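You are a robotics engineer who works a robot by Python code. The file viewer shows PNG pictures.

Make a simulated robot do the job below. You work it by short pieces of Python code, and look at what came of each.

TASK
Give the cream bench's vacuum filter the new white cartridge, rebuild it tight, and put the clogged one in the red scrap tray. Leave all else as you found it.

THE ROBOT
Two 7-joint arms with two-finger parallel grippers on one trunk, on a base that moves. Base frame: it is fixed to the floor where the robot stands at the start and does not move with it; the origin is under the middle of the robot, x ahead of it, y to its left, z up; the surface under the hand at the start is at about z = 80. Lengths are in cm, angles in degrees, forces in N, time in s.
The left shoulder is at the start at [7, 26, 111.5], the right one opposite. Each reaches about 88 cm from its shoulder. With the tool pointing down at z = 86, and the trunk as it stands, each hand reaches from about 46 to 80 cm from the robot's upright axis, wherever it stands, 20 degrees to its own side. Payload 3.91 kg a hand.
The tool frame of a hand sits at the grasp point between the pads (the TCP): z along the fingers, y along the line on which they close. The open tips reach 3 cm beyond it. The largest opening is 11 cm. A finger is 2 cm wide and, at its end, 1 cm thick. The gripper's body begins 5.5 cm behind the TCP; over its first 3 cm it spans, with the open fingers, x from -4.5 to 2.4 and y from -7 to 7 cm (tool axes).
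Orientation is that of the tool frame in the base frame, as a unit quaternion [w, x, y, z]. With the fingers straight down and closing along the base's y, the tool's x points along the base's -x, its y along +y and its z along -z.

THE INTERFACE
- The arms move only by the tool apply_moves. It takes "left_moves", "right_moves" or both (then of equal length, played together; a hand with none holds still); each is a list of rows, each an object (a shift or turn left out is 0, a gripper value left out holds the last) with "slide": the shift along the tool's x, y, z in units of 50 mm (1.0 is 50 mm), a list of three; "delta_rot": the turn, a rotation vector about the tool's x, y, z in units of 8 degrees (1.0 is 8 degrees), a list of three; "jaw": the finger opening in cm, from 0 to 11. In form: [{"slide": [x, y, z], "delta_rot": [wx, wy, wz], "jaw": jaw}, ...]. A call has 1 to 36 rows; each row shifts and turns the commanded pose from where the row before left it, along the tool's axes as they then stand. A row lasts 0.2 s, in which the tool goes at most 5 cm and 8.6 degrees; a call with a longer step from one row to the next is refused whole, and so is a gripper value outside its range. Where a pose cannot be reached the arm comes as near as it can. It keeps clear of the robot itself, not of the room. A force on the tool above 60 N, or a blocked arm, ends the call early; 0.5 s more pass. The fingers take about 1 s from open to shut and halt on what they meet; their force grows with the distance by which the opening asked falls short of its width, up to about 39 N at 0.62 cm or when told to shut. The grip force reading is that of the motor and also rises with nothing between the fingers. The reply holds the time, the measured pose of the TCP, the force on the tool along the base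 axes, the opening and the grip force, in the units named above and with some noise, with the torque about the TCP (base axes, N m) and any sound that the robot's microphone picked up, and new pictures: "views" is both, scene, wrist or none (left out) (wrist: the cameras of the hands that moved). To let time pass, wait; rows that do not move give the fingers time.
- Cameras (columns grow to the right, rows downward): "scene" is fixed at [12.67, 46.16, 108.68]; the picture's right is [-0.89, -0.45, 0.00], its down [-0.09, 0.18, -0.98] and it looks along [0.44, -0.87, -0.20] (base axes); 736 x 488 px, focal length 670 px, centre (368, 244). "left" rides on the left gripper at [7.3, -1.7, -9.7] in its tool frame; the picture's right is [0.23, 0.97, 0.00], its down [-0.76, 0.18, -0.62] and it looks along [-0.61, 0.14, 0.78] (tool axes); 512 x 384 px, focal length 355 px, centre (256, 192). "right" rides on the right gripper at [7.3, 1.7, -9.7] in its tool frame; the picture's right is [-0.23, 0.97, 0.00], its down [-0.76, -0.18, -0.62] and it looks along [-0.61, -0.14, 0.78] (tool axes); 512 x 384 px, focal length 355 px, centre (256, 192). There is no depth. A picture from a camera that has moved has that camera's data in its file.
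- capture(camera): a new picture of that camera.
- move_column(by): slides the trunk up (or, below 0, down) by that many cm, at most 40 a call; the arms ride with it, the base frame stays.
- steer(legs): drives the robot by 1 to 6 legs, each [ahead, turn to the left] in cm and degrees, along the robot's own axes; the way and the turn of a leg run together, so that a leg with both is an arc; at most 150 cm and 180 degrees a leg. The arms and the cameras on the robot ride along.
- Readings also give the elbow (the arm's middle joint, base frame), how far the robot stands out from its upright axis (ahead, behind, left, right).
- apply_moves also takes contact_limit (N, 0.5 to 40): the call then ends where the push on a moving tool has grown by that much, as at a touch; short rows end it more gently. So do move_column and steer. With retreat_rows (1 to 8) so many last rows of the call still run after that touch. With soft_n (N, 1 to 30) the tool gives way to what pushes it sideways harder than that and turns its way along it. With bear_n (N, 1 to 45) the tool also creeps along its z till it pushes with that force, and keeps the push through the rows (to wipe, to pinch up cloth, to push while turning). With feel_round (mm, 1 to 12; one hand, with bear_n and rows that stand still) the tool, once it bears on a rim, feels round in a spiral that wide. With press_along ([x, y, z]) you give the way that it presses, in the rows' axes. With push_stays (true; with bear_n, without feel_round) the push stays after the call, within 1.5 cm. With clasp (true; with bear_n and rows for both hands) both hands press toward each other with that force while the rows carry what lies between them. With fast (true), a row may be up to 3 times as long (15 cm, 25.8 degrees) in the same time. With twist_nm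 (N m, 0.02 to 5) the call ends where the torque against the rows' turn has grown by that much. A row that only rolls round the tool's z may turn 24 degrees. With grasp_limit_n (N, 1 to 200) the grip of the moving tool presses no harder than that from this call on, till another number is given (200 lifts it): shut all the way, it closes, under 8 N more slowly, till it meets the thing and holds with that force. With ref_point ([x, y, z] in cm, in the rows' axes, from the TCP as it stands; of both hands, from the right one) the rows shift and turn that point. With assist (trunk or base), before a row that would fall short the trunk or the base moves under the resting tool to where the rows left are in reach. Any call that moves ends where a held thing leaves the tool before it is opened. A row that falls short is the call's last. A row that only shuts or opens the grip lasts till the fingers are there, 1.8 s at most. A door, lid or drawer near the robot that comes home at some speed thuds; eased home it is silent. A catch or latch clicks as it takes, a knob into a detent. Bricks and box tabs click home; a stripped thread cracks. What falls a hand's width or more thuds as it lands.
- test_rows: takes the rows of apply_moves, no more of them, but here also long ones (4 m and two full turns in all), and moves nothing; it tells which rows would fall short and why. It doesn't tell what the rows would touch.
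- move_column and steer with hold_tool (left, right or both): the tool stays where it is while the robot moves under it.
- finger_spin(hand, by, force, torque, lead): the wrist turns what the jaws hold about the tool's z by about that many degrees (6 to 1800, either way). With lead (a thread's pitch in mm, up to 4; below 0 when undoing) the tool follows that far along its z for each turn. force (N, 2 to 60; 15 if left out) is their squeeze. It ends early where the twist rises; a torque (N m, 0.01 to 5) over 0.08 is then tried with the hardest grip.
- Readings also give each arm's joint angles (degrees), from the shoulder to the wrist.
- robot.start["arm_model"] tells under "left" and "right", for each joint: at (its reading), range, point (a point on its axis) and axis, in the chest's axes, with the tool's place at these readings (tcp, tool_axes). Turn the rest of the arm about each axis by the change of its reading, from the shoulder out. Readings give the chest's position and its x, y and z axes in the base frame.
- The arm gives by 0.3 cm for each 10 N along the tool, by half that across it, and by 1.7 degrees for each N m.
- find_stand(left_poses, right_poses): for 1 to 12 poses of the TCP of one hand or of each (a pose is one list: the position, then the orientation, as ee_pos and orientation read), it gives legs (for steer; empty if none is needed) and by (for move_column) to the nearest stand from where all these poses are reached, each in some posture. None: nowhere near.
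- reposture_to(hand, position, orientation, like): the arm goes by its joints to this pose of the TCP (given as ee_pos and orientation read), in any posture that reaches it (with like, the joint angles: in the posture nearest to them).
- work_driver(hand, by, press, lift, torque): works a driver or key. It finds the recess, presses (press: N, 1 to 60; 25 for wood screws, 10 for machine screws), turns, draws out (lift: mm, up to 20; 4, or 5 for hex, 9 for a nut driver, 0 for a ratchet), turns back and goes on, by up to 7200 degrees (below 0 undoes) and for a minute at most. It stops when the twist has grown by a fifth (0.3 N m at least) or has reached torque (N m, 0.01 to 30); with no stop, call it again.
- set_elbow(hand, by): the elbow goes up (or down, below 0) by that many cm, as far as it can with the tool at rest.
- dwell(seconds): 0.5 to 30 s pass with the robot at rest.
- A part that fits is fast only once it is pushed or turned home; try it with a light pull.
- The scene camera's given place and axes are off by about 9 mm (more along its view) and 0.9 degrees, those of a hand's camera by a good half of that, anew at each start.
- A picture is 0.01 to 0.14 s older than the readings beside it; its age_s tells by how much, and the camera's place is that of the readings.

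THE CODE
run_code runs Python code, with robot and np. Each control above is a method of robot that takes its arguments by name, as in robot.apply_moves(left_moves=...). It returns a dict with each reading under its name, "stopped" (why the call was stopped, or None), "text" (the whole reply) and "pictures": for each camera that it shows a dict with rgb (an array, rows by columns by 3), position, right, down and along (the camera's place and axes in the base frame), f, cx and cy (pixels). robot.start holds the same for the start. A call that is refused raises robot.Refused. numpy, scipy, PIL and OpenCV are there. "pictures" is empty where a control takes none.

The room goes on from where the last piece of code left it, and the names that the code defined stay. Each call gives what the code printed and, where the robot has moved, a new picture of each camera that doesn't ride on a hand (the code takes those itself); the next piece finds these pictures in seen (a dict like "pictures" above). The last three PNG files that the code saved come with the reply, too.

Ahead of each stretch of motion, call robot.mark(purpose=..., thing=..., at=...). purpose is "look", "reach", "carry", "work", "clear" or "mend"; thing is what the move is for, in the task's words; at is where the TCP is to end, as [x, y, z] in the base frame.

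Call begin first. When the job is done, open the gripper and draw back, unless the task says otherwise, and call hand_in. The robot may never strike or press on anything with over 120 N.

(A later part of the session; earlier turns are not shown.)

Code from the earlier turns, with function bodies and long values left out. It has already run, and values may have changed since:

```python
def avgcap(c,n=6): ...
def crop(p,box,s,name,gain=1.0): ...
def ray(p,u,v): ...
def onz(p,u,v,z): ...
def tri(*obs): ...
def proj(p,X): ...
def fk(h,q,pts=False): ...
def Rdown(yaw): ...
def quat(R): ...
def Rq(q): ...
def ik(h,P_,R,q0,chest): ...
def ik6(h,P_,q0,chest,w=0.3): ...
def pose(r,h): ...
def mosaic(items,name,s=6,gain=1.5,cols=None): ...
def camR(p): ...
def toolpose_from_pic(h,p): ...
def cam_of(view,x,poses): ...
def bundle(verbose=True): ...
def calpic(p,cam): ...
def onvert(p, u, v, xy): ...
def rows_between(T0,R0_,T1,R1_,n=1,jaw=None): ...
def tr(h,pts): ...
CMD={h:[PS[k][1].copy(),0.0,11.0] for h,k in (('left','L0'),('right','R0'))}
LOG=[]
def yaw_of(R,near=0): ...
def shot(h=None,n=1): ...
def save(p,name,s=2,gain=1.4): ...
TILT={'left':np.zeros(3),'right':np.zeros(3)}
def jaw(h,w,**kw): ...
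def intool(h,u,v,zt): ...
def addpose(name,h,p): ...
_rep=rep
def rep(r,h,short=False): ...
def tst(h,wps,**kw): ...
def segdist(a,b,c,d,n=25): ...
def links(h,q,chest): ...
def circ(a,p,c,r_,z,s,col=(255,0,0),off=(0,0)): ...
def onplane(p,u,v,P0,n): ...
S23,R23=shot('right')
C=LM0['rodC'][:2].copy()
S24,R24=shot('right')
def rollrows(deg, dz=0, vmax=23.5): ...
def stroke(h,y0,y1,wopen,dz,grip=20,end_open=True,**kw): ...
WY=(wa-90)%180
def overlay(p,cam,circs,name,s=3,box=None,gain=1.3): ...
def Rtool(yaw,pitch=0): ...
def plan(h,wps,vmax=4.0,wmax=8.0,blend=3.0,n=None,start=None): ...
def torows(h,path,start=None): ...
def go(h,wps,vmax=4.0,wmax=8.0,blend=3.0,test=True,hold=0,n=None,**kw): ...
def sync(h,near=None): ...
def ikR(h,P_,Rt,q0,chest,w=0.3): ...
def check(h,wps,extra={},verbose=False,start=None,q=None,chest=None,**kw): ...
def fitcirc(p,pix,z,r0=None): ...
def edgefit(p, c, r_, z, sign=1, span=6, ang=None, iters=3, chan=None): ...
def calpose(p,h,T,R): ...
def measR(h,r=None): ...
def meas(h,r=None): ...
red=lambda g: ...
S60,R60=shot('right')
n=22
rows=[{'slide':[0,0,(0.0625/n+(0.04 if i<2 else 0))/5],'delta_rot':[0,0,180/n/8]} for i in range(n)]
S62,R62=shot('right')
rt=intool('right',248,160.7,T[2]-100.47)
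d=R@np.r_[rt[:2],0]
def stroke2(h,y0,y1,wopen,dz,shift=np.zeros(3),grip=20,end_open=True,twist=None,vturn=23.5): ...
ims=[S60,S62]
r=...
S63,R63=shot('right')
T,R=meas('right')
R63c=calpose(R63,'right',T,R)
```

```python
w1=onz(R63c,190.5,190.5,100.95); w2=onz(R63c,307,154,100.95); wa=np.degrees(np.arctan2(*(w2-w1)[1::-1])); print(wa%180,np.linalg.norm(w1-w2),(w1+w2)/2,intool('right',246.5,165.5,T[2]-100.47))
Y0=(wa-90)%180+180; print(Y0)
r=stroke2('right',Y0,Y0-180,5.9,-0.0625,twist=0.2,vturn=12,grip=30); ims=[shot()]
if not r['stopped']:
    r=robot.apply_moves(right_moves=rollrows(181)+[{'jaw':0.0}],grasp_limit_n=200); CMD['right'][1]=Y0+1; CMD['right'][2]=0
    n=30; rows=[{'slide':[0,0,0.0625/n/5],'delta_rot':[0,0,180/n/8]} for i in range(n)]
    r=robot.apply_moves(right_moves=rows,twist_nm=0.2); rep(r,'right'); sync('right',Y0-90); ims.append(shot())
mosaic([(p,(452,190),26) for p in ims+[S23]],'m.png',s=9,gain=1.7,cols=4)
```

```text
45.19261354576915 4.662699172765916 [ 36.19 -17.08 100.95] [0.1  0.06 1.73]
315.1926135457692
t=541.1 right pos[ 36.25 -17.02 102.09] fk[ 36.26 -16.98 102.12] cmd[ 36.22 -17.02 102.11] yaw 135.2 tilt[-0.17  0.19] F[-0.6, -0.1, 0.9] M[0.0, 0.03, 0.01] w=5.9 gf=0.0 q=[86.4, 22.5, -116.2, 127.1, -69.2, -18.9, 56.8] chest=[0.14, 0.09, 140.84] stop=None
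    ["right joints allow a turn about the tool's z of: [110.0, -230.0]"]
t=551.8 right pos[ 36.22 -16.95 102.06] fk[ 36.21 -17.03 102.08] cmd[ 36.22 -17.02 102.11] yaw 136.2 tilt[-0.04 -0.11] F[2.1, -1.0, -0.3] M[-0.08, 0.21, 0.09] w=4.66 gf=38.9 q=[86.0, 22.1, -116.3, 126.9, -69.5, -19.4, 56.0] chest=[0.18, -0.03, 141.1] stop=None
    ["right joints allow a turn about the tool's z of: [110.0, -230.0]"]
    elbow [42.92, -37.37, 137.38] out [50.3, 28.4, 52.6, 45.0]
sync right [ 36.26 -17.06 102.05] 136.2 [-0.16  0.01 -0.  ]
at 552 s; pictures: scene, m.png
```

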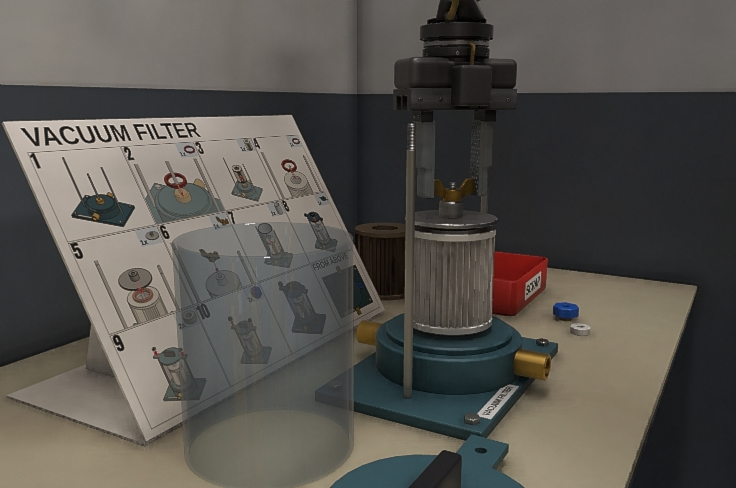

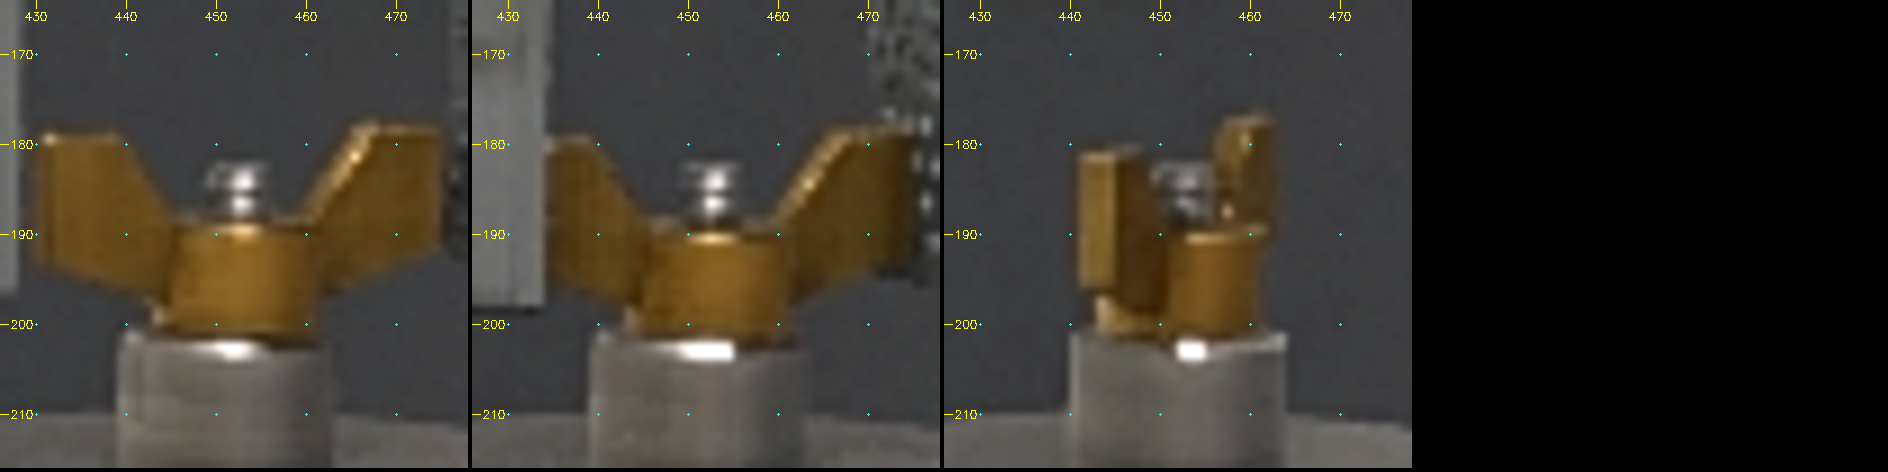

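```python
def turn(h,deg,step,twist,hold=0):
    n=int(round(deg/step)); rows=[{'slide':[0,0,0.125*step/360/5],'delta_rot':[0,0,step/8]} for i in range(n)]+[{'slide':[0,0,0]}]*hold
    r=robot.apply_moves(**{h+'_moves':rows},twist_nm=twist); _rep(r,h); sync(h); return r
r=turn('right',60,2.5,0.35)
S64,R64=shot('right')
mosaic([(R64,(246,160),72),(S64,(452,190),26)],'m.png',s=7,gain=1.1)
```

```text
t=556.9 right pos[ 36.18 -16.93 102.06] fk[ 36.13 -16.95 101.97] cmd[ 36.26 -17.06 102.05] yaw 100.0 tilt[ 0.1  -0.24] F[1.5, -2.3, 1.3] M[0.01, -0.05, -0.24] w=4.67 gf=39.5 q=[85.5, 22.1, -115.6, 126.8, -70.3, -19.5, 92.4] chest=[0.04, -0.02, 140.98] stop=stopped in row 16 (right hand): the torque grew by the amount asked; the commanded pose is now the measured one
    ["right joints allow a turn about the tool's z of: [80.0, -260.0]", 'stopped in row 16 (right hand): the torque grew by the amount asked; the commanded pose is now the measured one']
sync right [ 36.2  -17.   102.03] 99.9 [-0.23 -0.13  0.  ]
at 557 s; pictures: scene
```

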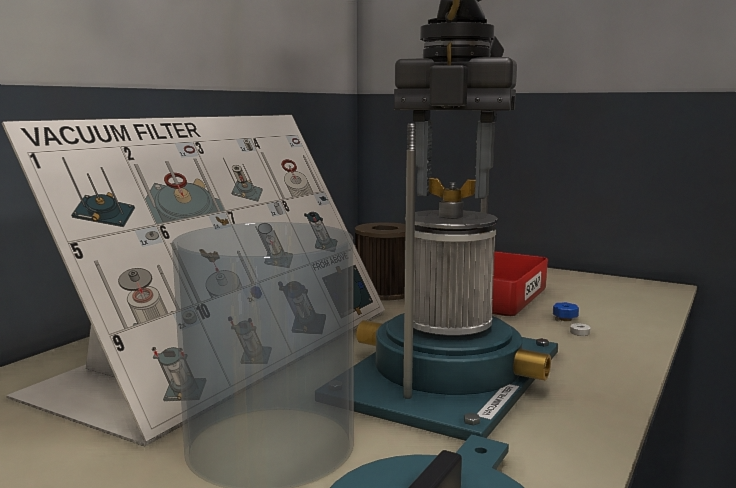

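```python
for i in range(8):
    r=robot.apply_moves(right_moves=[{'delta_rot':[0,0,2/8]}]*3+[{'slide':[0,0,0]}]*2); T,R=pose(r,'right'); print(round(yaw_of(R,90),1),r['right_moment'],r['right_grip_width'],r['stopped'],[l for l in r['text'].split('\n') if 'sound' in l or 'heard' in l]); LAST=r
    if r['right_moment'][2]>0.72: break
sync('right',90)
S65,R65=shot('right')
mosaic([(R64,(246,160),72),(R65,(246,160),72)],'m.png',s=6,gain=1.1)
```

```text
94.6 [-0.06, -0.07, 0.43] 4.66 None []
89.1 [-0.02, -0.15, 0.38] 4.66 None []
82.6 [-0.02, -0.18, 0.37] 4.65 None []
76.4 [0.03, 0.1, 0.17] 4.59 None []
70.2 [-0.01, 0.06, 0.06] 4.46 None []
64.0 [-0.06, 0.1, -0.06] 1.57 None []
58.3 [-0.16, -0.05, 0.05] 1.61 None []
52.2 [0.01, 0.11, 0.11] 1.61 None []
sync right [ 35.97 -17.17 102.04] 52.2 [-0.57 -0.01  0.  ]
at 566 s; pictures: scene, m.png
```

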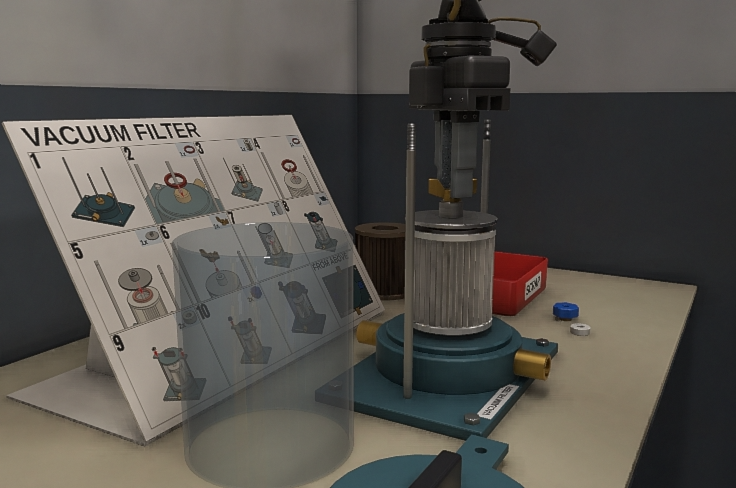

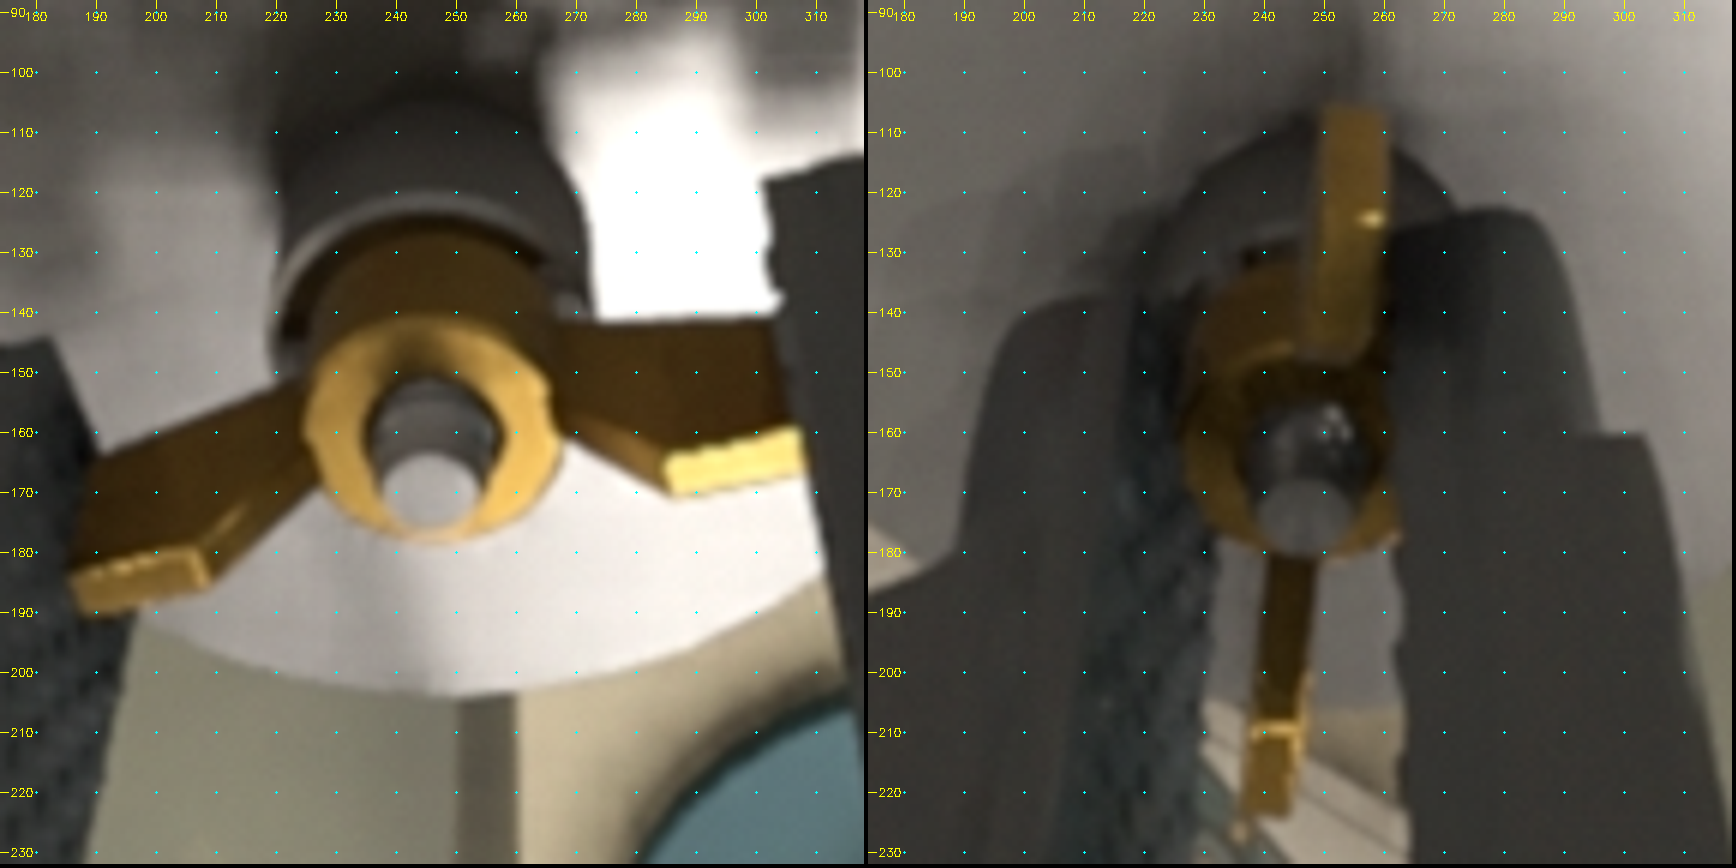

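```python
print(CMD, TILT)
print(LAST['text'])
s,hh=shot('right')
from PIL import Image
Image.fromarray(s['rgb']).resize((1472,976),Image.LANCZOS).save('s.png')
Image.fromarray(hh['rgb']).resize((1536,1152),Image.LANCZOS).save('h.png')
```

```text
{'left': [array([ 42. ,  25. , 140.3]), np.float64(268.0), np.float64(0.0), 0.0], 'right': [array([ 35.97, -17.17, 102.04]), np.float64(52.20039790050375), 0, np.float64(0.0)]} {'left': array([0., 0., 0.]), 'right': array([-0.01, -0.  ,  0.  ])}
clock: 566.0
left_ee_pos: [41.73, 25.11, 140.3]
left_orientation: [0.002, 0.718, 0.696, 0.001]
left_wrist_force: [0.5, -0.2, 0.1]
left_mean force: [-0.2, -0.42, 0.23]
left_moment: [-0.01, -0.01, -0.02]
left_grip_width: 2.33
left_gripper_force: 14.6
left_joint angles: [148.2, 33.9, -120.1, 120.4, -71.4, 42.8, 79.0]
left_elbow: [25.69, 44.86, 168.12]
right_ee_pos: [35.86, -17.11, 102.08]
right_orientation: [-0.002, -0.44, 0.898, -0.004]
right_wrist_force: [0.1, -3.3, 0.6]
right_mean force: [-1.11, -3.97, 0.95]
right_moment: [0.01, 0.11, 0.11]
right_grip_width: 1.61
right_gripper_force: 38.9
right_joint angles: [84.8, 22.4, -114.6, 126.8, -71.6, -19.5, 140.2]
right_elbow: [42.91, -37.67, 136.21]
right joints allow a turn about the tool's z of: [30.0, -310.0]
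trunk travel left (down, up): [-92.0, 2.0]
robot x, y, heading: [-0.0, -0.01, 0.0]
stands out: [50.0, 28.4, 52.6, 45.1]
chest position: [0.0, -0.2, 141.04]
chest axes: [[1.0, 0.0001, 0.0001], [-0.0001, 1.0, 0.0004], [-0.0001, -0.0004, 1.0]]
at 566 s; pictures: s.png, h.png
```

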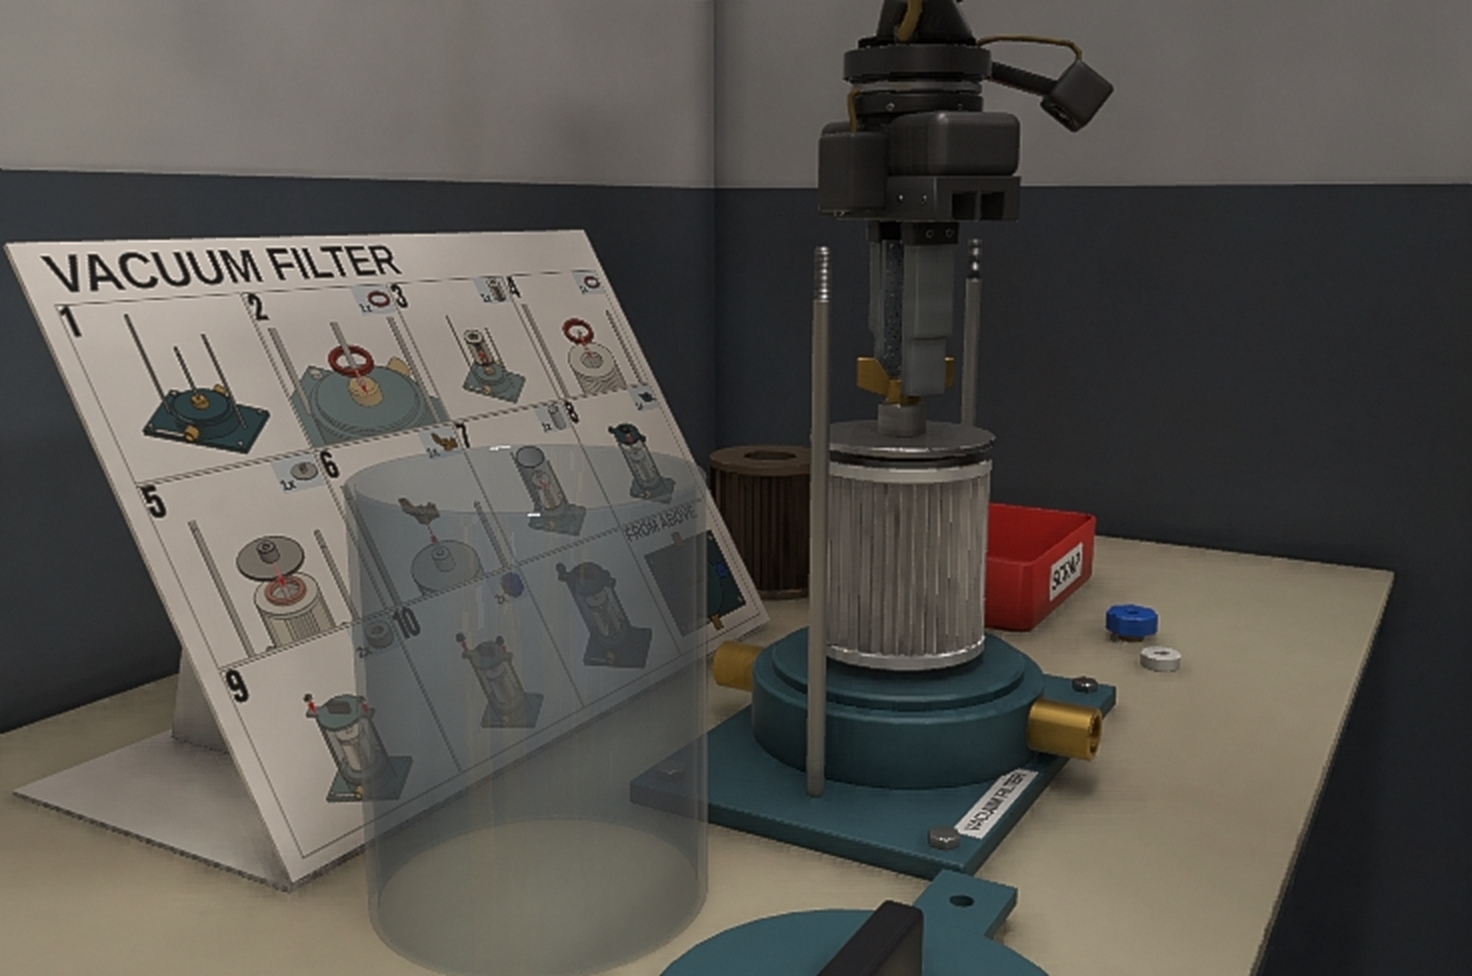

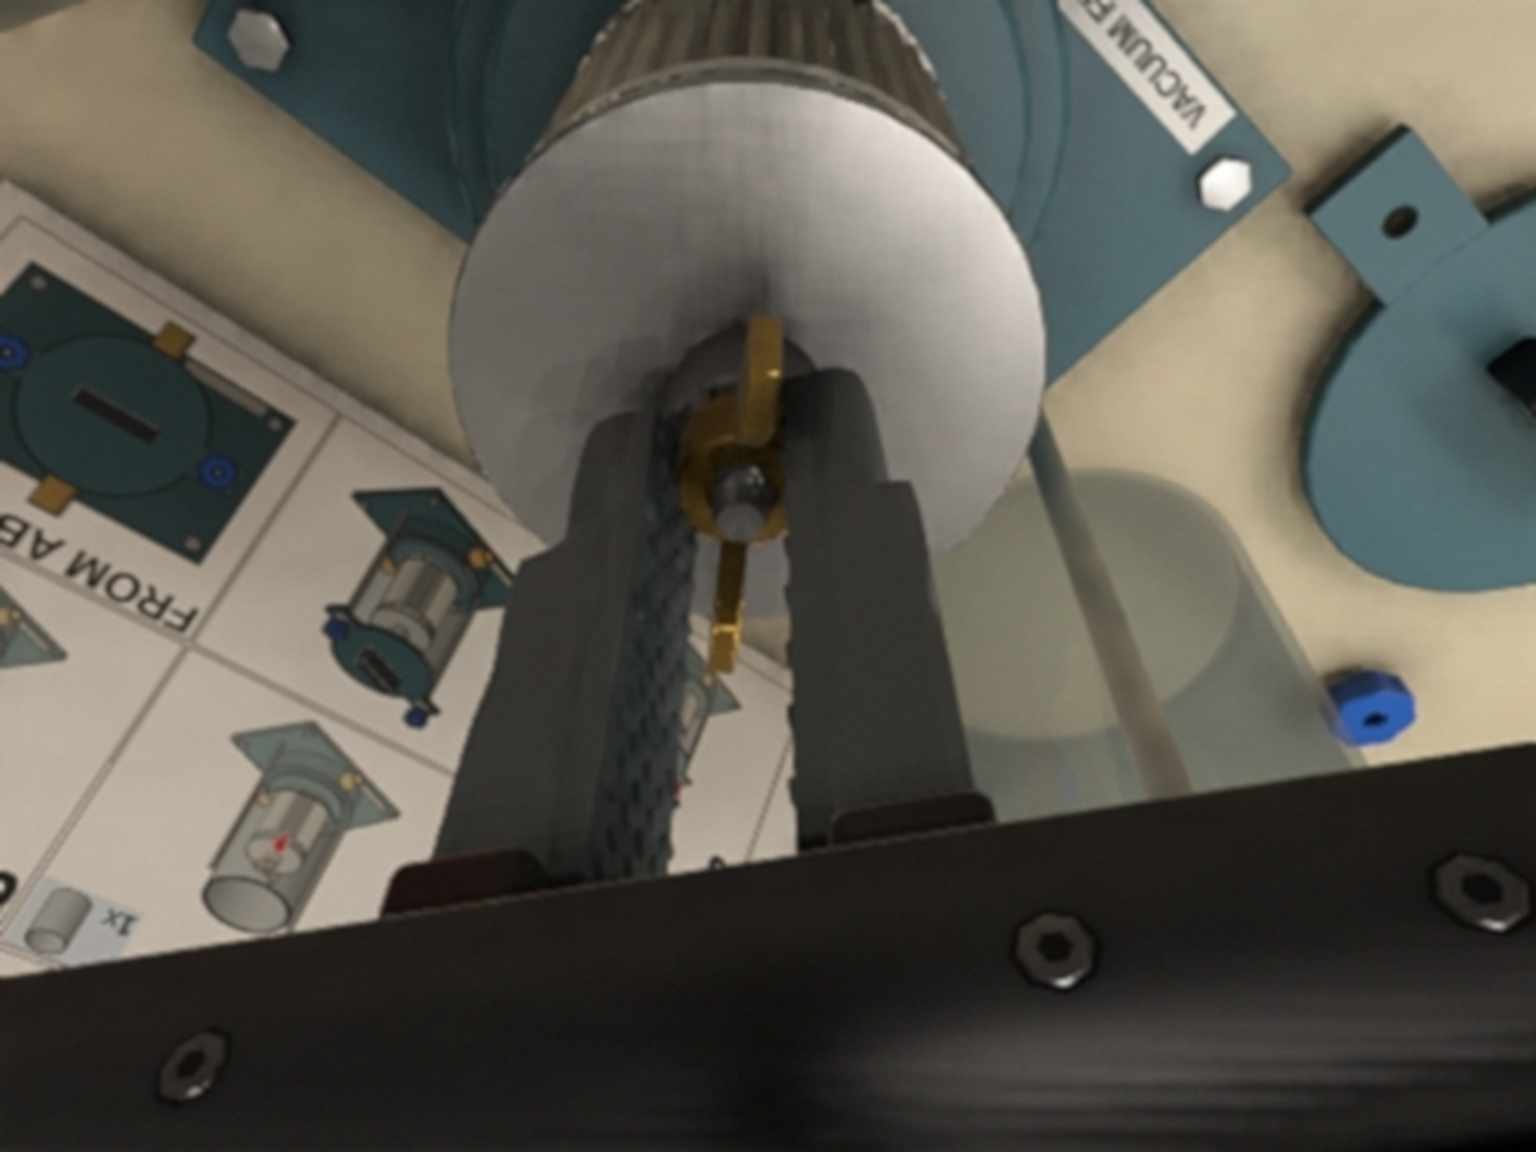

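```python
T,R=meas('right')
print(T, yaw_of(R,52))
for zt in [1.5,1.7,2.0]:
    a=intool('right',765/3,378/3,zt); b=intool('right',722/3,668/3,zt); c=intool('right',741/3,520/3,1.57)
    A=T+R@a; B=T+R@b
    print(zt,a,b,c,T+R@c,np.degrees(np.arctan2(*(B-A)[[1,0]])),np.linalg.norm(A-B))
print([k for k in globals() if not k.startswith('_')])
crop=crop
Image.fromarray(hh['rgb'][90:240,190:310]).resize((960,1200),Image.BICUBIC).save('h.png')
Image.fromarray(s['rgb'][160:250,405:505]).resize((1200,1080),Image.BICUBIC).save('s.png')
```

```text
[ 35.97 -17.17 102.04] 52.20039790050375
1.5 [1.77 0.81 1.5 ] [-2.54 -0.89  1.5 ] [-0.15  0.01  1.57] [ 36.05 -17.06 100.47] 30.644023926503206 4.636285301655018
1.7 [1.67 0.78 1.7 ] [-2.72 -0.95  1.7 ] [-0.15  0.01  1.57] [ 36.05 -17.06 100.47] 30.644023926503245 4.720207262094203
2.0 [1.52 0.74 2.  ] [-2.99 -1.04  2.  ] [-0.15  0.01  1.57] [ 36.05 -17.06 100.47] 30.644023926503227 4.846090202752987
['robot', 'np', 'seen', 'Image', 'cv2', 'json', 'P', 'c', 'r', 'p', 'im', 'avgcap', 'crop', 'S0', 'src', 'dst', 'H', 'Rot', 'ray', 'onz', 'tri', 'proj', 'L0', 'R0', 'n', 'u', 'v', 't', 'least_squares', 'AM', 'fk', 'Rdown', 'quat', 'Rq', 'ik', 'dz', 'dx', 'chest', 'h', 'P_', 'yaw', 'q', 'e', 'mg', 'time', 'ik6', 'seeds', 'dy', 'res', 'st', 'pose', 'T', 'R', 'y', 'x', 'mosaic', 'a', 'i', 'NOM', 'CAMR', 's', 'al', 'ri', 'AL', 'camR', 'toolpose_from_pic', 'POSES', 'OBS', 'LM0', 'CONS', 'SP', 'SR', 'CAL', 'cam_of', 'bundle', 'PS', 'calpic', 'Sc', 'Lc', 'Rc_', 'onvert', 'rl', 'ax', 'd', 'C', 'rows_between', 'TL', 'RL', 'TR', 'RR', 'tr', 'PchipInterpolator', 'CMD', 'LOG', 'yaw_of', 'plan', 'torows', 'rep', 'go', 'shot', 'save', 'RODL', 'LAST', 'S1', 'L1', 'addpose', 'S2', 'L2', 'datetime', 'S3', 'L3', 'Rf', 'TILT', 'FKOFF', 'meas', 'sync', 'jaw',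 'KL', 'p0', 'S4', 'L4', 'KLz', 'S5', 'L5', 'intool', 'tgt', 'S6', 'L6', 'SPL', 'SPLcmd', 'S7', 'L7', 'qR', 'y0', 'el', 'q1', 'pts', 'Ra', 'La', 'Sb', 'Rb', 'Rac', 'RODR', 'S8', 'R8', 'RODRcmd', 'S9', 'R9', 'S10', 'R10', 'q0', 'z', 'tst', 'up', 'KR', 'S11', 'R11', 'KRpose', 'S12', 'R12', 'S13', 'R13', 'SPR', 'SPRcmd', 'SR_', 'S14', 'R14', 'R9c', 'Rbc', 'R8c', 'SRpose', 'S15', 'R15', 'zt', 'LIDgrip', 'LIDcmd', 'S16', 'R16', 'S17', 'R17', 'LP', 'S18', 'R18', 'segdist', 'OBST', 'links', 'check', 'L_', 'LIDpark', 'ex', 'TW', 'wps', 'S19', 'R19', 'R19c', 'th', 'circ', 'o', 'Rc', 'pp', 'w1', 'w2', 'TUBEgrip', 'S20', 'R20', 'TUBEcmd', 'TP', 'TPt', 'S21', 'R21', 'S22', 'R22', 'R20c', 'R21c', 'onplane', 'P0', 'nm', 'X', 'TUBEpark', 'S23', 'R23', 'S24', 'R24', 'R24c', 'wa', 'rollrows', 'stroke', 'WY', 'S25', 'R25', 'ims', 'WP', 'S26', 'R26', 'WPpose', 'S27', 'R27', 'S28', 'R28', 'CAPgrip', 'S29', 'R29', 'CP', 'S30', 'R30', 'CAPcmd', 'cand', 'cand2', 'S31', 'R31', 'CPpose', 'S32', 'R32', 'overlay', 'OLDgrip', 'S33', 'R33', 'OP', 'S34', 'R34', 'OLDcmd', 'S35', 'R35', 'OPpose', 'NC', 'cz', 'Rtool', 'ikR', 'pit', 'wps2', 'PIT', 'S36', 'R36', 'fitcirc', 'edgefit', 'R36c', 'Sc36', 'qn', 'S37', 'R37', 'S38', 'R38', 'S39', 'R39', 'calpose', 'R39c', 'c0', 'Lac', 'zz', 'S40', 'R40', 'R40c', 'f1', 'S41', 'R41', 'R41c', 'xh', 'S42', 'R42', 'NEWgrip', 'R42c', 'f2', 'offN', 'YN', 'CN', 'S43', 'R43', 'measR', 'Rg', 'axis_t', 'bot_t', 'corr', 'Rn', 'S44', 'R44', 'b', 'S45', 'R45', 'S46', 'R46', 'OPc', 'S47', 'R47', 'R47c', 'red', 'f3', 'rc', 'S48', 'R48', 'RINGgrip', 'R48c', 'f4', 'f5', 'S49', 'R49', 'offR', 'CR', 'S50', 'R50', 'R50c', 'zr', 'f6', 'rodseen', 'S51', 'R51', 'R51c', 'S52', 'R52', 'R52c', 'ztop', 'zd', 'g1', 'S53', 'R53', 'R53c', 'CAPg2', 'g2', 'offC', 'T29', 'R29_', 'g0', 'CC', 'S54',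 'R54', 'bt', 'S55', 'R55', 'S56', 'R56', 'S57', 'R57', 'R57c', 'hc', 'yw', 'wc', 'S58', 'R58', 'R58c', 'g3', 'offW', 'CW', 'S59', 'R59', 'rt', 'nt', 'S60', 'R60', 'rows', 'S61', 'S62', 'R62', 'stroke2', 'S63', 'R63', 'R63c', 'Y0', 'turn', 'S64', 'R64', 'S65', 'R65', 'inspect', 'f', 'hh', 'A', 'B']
at 566 s; pictures: h.png, s.png
```

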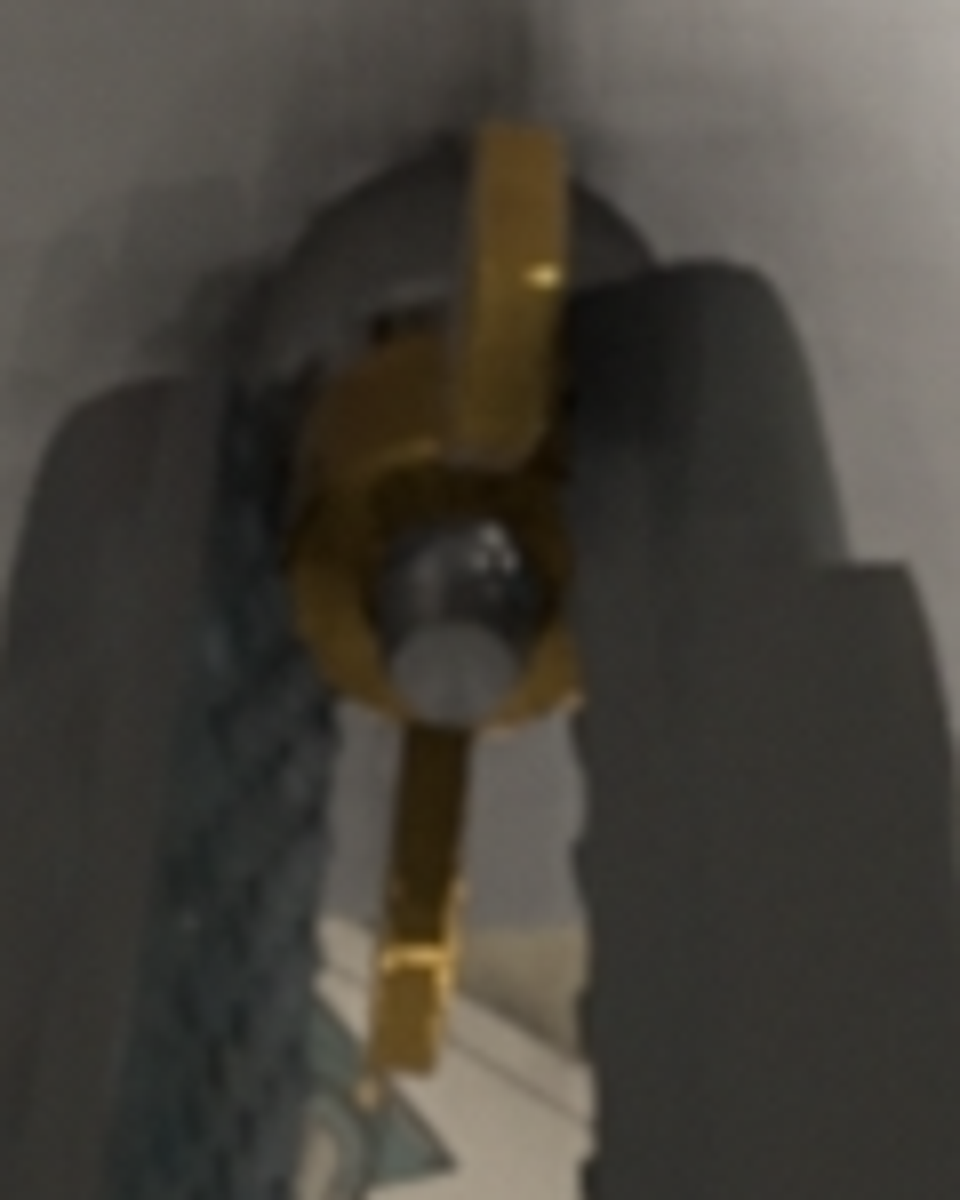

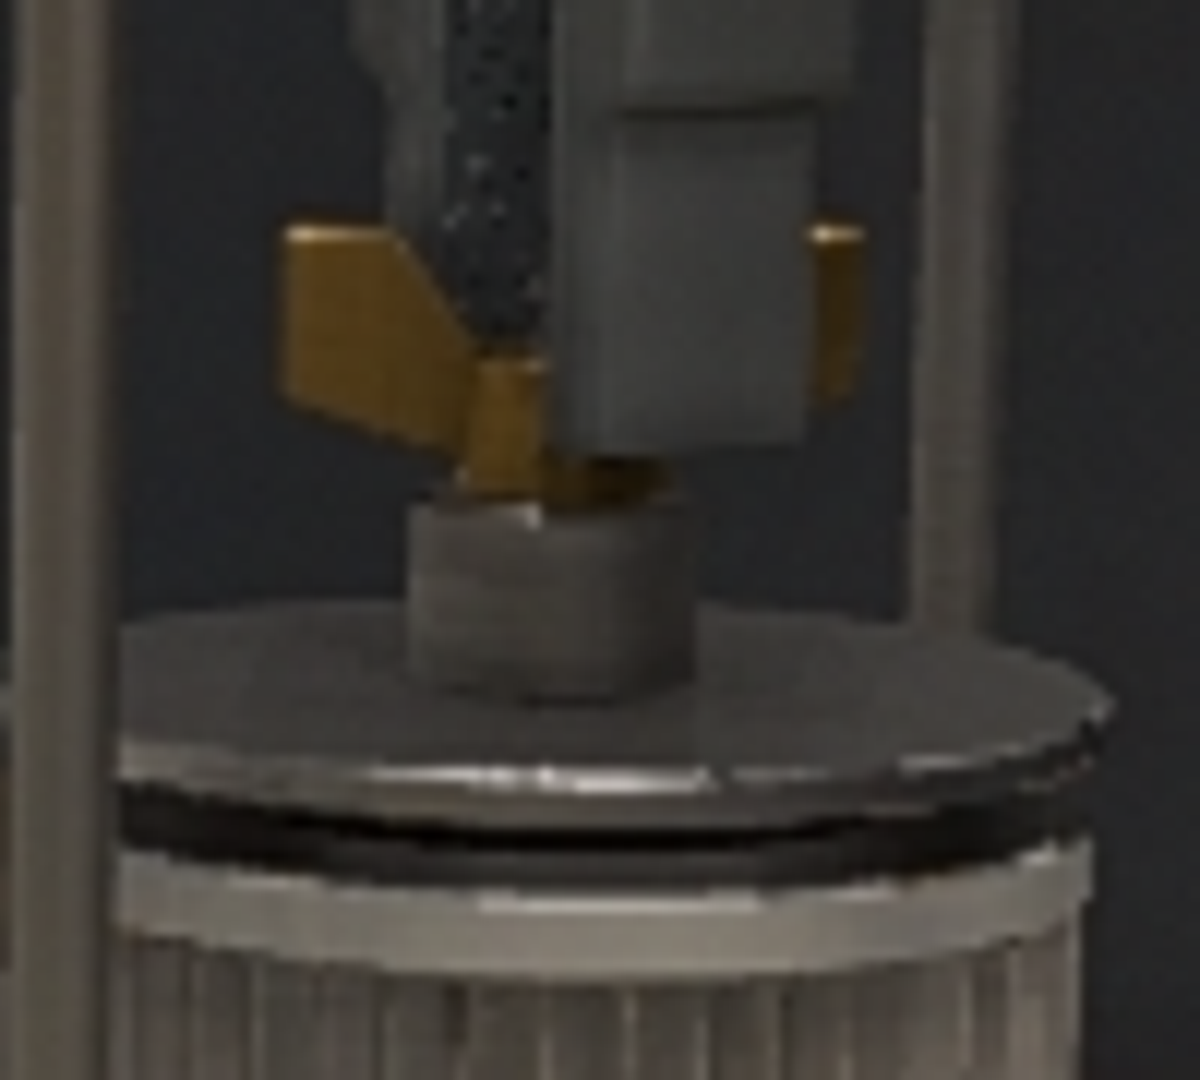

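```python
print(len(LOG), type(LOG[0]))
for e in LOG:
    r=e if isinstance(e,dict) else e[0] if isinstance(e[0],dict) else e[1]
    try:
        p=r['right_ee_pos']
        if abs(p[0]-36.1)<0.6 and abs(p[1]+17)<0.6 and 101.5<p[2]<103.5:
            T_,R_=pose(r,'right')
            print(r['clock'],p,round(yaw_of(R_,150),1),r['right_moment'],r['right_grip_width'],r['right_gripper_force'],r['stopped'])
    except Exception as ex_:
        print(ex_); break
print(WY,wa)
mosaic
```

```text
113 <class 'tuple'>
only integers, slices (`:`), ellipsis (`...`), numpy.newaxis (`None`) and integer or boolean arrays are valid indices
127.69219211841741 -134.80738645423085
at 566 s; pictures: none, as the robot has not moved
```

```python
print(LOG[0], LOG[-1])
for e in LOG:
    p=np.array(e[2]) if False else None
for e in LOG[-30:]: print(e)
mosaic([(R63,(250,160),70),(R64,(250,160),70),(R65,(250,160),70)],'h.png',s=4,gain=1.3)
mosaic([(S23,(452,200),40),(S24,(452,200),40),(S63,(452,200),40),(S64,(452,200),40),(S65,(452,200),40),(s,(452,200),40)],'s.png',s=7,gain=1.6,cols=3)
```

```text
('left', array([ 36.56,  -7.64, 109.9 ]), array([ 36.33,  -7.67, 109.99]), array([ 36.53,  -7.66, 109.9 ])) ('right', array([ 36.18, -16.93, 102.06]), array([ 36.13, -16.95, 101.97]), array([ 36.26, -17.06, 102.05]))
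('right', array([ 36.05, -16.8 ,  96.09]), array([ 36.01, -16.81,  96.06]), array([ 36.03, -16.89,  96.11]))
('right', array([ 56.11, -42.52,  96.16]), array([ 56.14, -42.6 ,  96.22]), array([ 56.29, -42.55,  96.  ]))
('right', array([ 56.32, -42.33,  93.1 ]), array([ 56.31, -42.27,  93.22]), array([ 56.33, -42.37,  92.99]))
('right', array([ 56.34, -42.34,  93.08]), array([ 56.35, -42.36,  93.24]), array([ 56.33, -42.37,  92.99]))
('right', array([ 56.48, -42.39,  96.38]), array([ 56.35, -42.34,  96.35]), array([ 56.33, -42.37,  95.99]))
('right', array([ 36.09, -16.69, 100.05]), array([ 36.1 , -16.57, 100.05]), array([ 36.32, -16.88, 100.2 ]))
('right', array([ 36.29, -17.09,  99.23]), array([ 36.28, -16.97,  99.2 ]), array([ 36.31, -16.89,  98.72]))
('right', array([ 36.32, -17.08,  99.21]), array([ 36.36, -16.88,  99.22]), array([ 36.31, -17.07,  99.17]))
('right', array([ 21.53, -25.75,  87.02]), array([ 21.55, -25.77,  87.05]), array([ 21.63, -26.01,  87.2 ]))
('right', array([ 21.62, -26.07,  85.01]), array([ 21.56, -26.02,  85.02]), array([ 21.6 , -26.3 ,  84.99]))
('right', array([ 21.5 , -26.2 ,  85.06]), array([ 21.53, -26.  ,  85.12]), array([ 21.6 , -26.3 ,  84.99]))
('right', array([ 36.3 , -17.07, 105.66]), array([ 36.26, -17.09, 105.66]), array([ 36.23, -17.01, 105.8 ]))
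('right', array([ 36.15, -17.09, 104.2 ]), array([ 36.18, -17.05, 104.19]), array([ 36.06, -16.95, 104.3 ]))
('right', array([ 36.12, -16.85, 100.46]), array([ 36.15, -16.99, 100.52]), array([ 36.06, -16.95, 100.1 ]))
('right', array([ 36.17, -16.83, 100.45]), array([ 36.2 , -16.93, 100.51]), array([ 36.15, -16.98, 100.49]))
('right', array([ 44.85, -34.22,  86.39]), array([ 44.88, -34.24,  86.22]), array([ 45.01, -34.44,  86.5 ]))
('right', array([ 45.17, -34.56,  83.44]), array([ 45.12, -34.42,  83.31]), array([ 45.02, -34.34,  83.35]))
('right', array([ 45.15, -34.6 ,  83.42]), array([ 45.09, -34.55,  83.3 ]), array([ 45.02, -34.34,  83.35]))
('right', array([ 36.22, -17.09, 104.55]), array([ 36.18, -17.04, 104.54]), array([ 36.24, -17.14, 104.3 ]))
('right', array([ 36.1 , -17.07, 102.56]), array([ 36.15, -17.  , 102.5 ]), array([ 36.25, -17.17, 101.7 ]))
('right', array([ 36.18, -16.9 , 102.42]), array([ 36.19, -16.86, 102.53]), array([ 36.16, -17.08, 102.52]))
('right', array([ 36.2 , -16.8 , 102.46]), array([ 36.25, -16.76, 102.52]), array([ 36.16, -17.08, 102.52]))
('right', array([ 36.07, -16.97, 102.37]), array([ 36.1 , -16.92, 102.36]), array([ 36.22, -17.02, 102.42]))
('right', array([ 36.18, -16.89, 102.35]), array([ 36.16, -16.95, 102.39]), array([ 36.22, -17.02, 102.36]))
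('right', array([ 35.97, -16.91, 102.38]), array([ 36.11, -16.99, 102.41]), array([ 36.22, -17.02, 102.29]))
('right', array([ 36.06, -17.15, 102.22]), array([ 35.98, -17.07, 102.19]), array([ 36.22, -17.02, 102.23]))
('right', array([ 36.15, -17.02, 102.23]), array([ 36.2 , -16.82, 102.14]), array([ 36.22, -17.02, 102.17]))
('right', array([ 36.25, -17.02, 102.09]), array([ 36.26, -16.98, 102.12]), array([ 36.22, -17.02, 102.11]))
('right', array([ 36.22, -16.95, 102.06]), array([ 36.21, -17.03, 102.08]), array([ 36.22, -17.02, 102.11]))
('right', array([ 36.18, -16.93, 102.06]), array([ 36.13, -16.95, 101.97]), array([ 36.26, -17.06, 102.05]))
at 566 s; pictures: h.png, s.png
```

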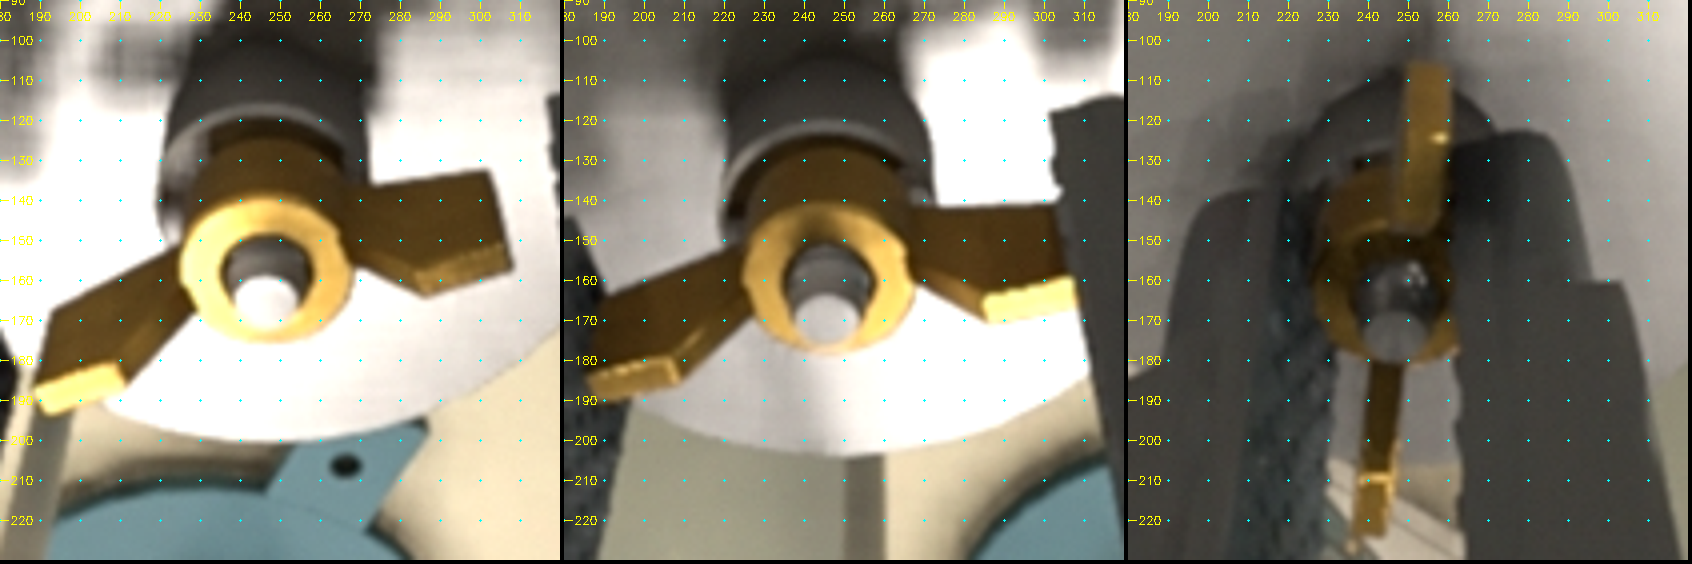

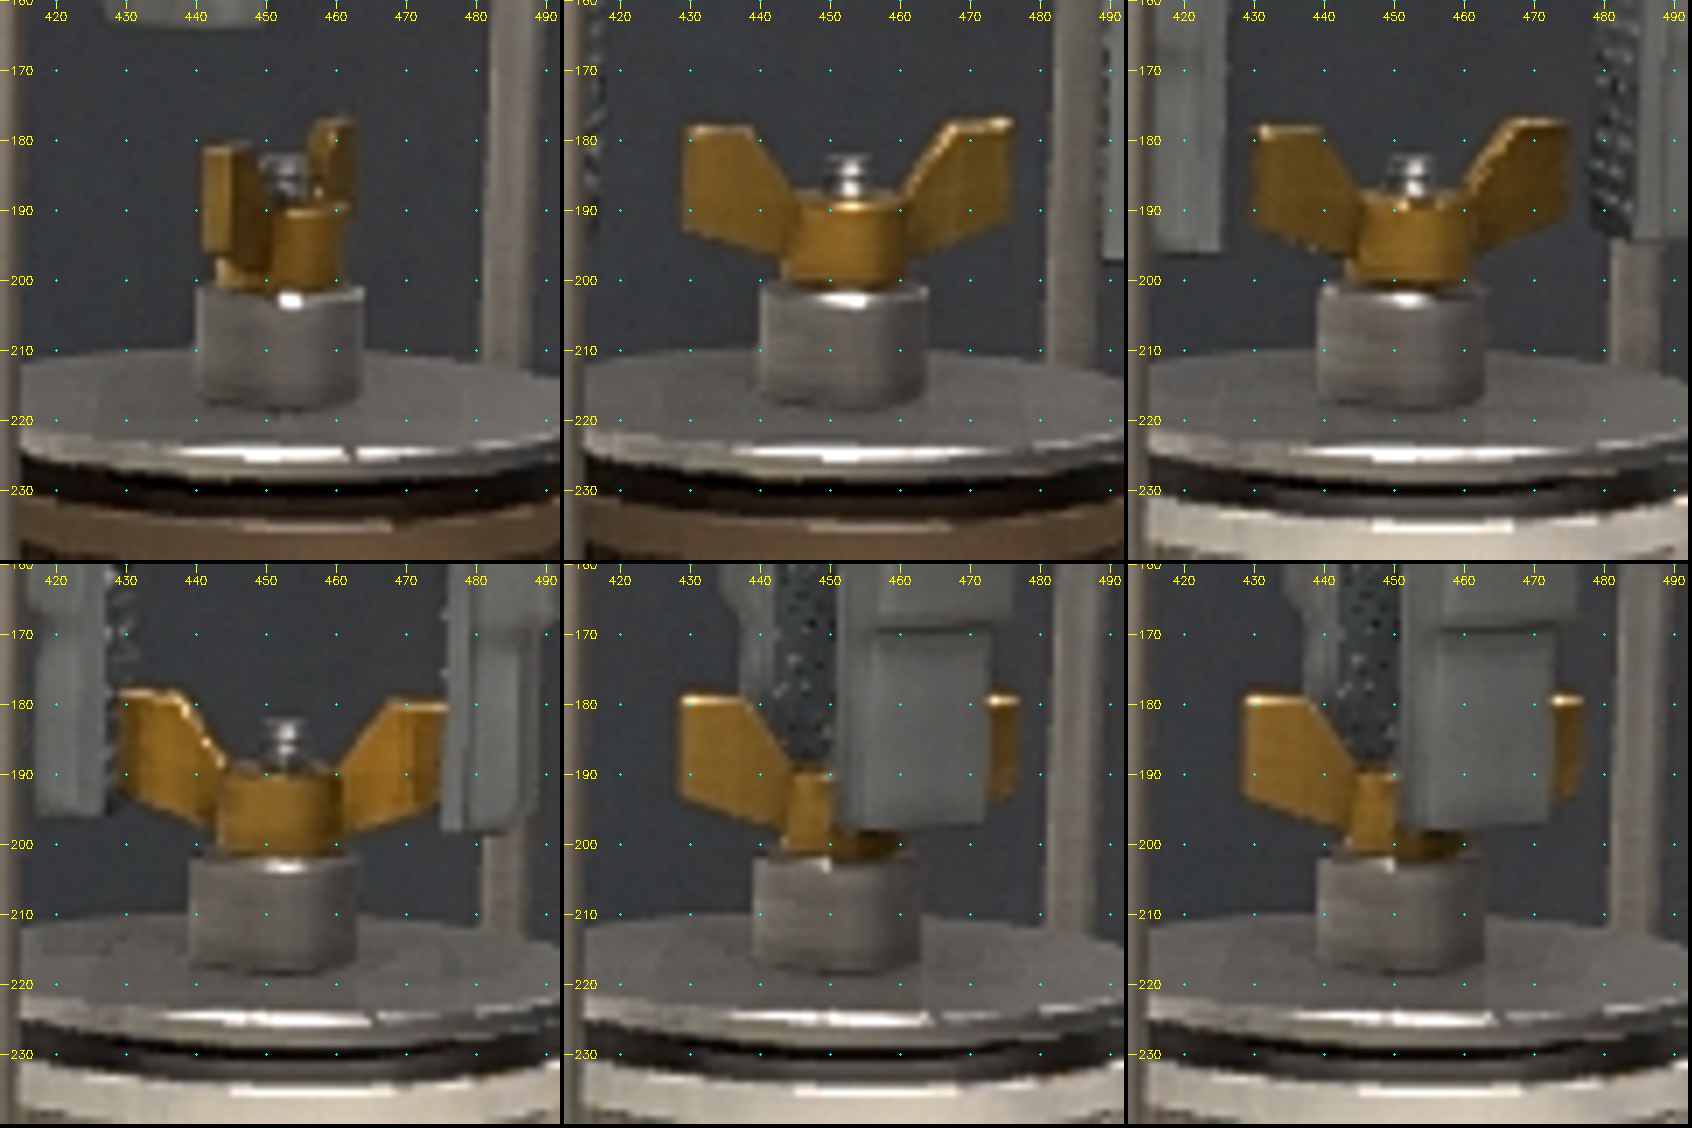

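```python
robot.mark(purpose='mend',thing='wing nut',at=[36.15,-17.02,102.04])
h='right'
shift=np.array([0.15,0.12,0.0])
rows=[{'jaw':6.0}]+rollrows(192-CMD[h][1])
rows[1]['slide']=[float(x) for x in Rdown(CMD[h][1]).T@shift/5]
rows+=[{'slide':[0,0,0]}]
print(robot.test_rows(right_moves=rows)['text'])
r=robot.apply_moves(right_moves=rows); CMD[h][2]=6.0; CMD[h][1]=192; CMD[h][0]=CMD[h][0]+shift; _rep(r,h); sync(h)
S66,R66=shot('right')
mosaic([(R66,(250,160),70),(S66,(452,200),70)],'h.png',s=6,gain=1.3)
```

```text
every row is in reach
t=569.4 right pos[ 36.08 -16.84 102.11] fk[ 36.11 -16.79 102.01] cmd[ 36.12 -17.05 102.04] yaw 192.0 tilt[ 0.35 -0.08] F[0.2, -0.6, -0.2] M[0.02, 0.0, 0.0] w=5.97 gf=0.0 q=[86.9, 21.4, -117.5, 126.9, -68.3, -19.4, 0.6] chest=[-0.03, 0.03, 140.92] stop=None
    ["right joints allow a turn about the tool's z of: [170.0, -170.0]"]
sync right [ 36.16 -16.89 102.09] 192.0 [-0.14 -0.3  -0.  ]
at 569 s; pictures: scene, h.png
```

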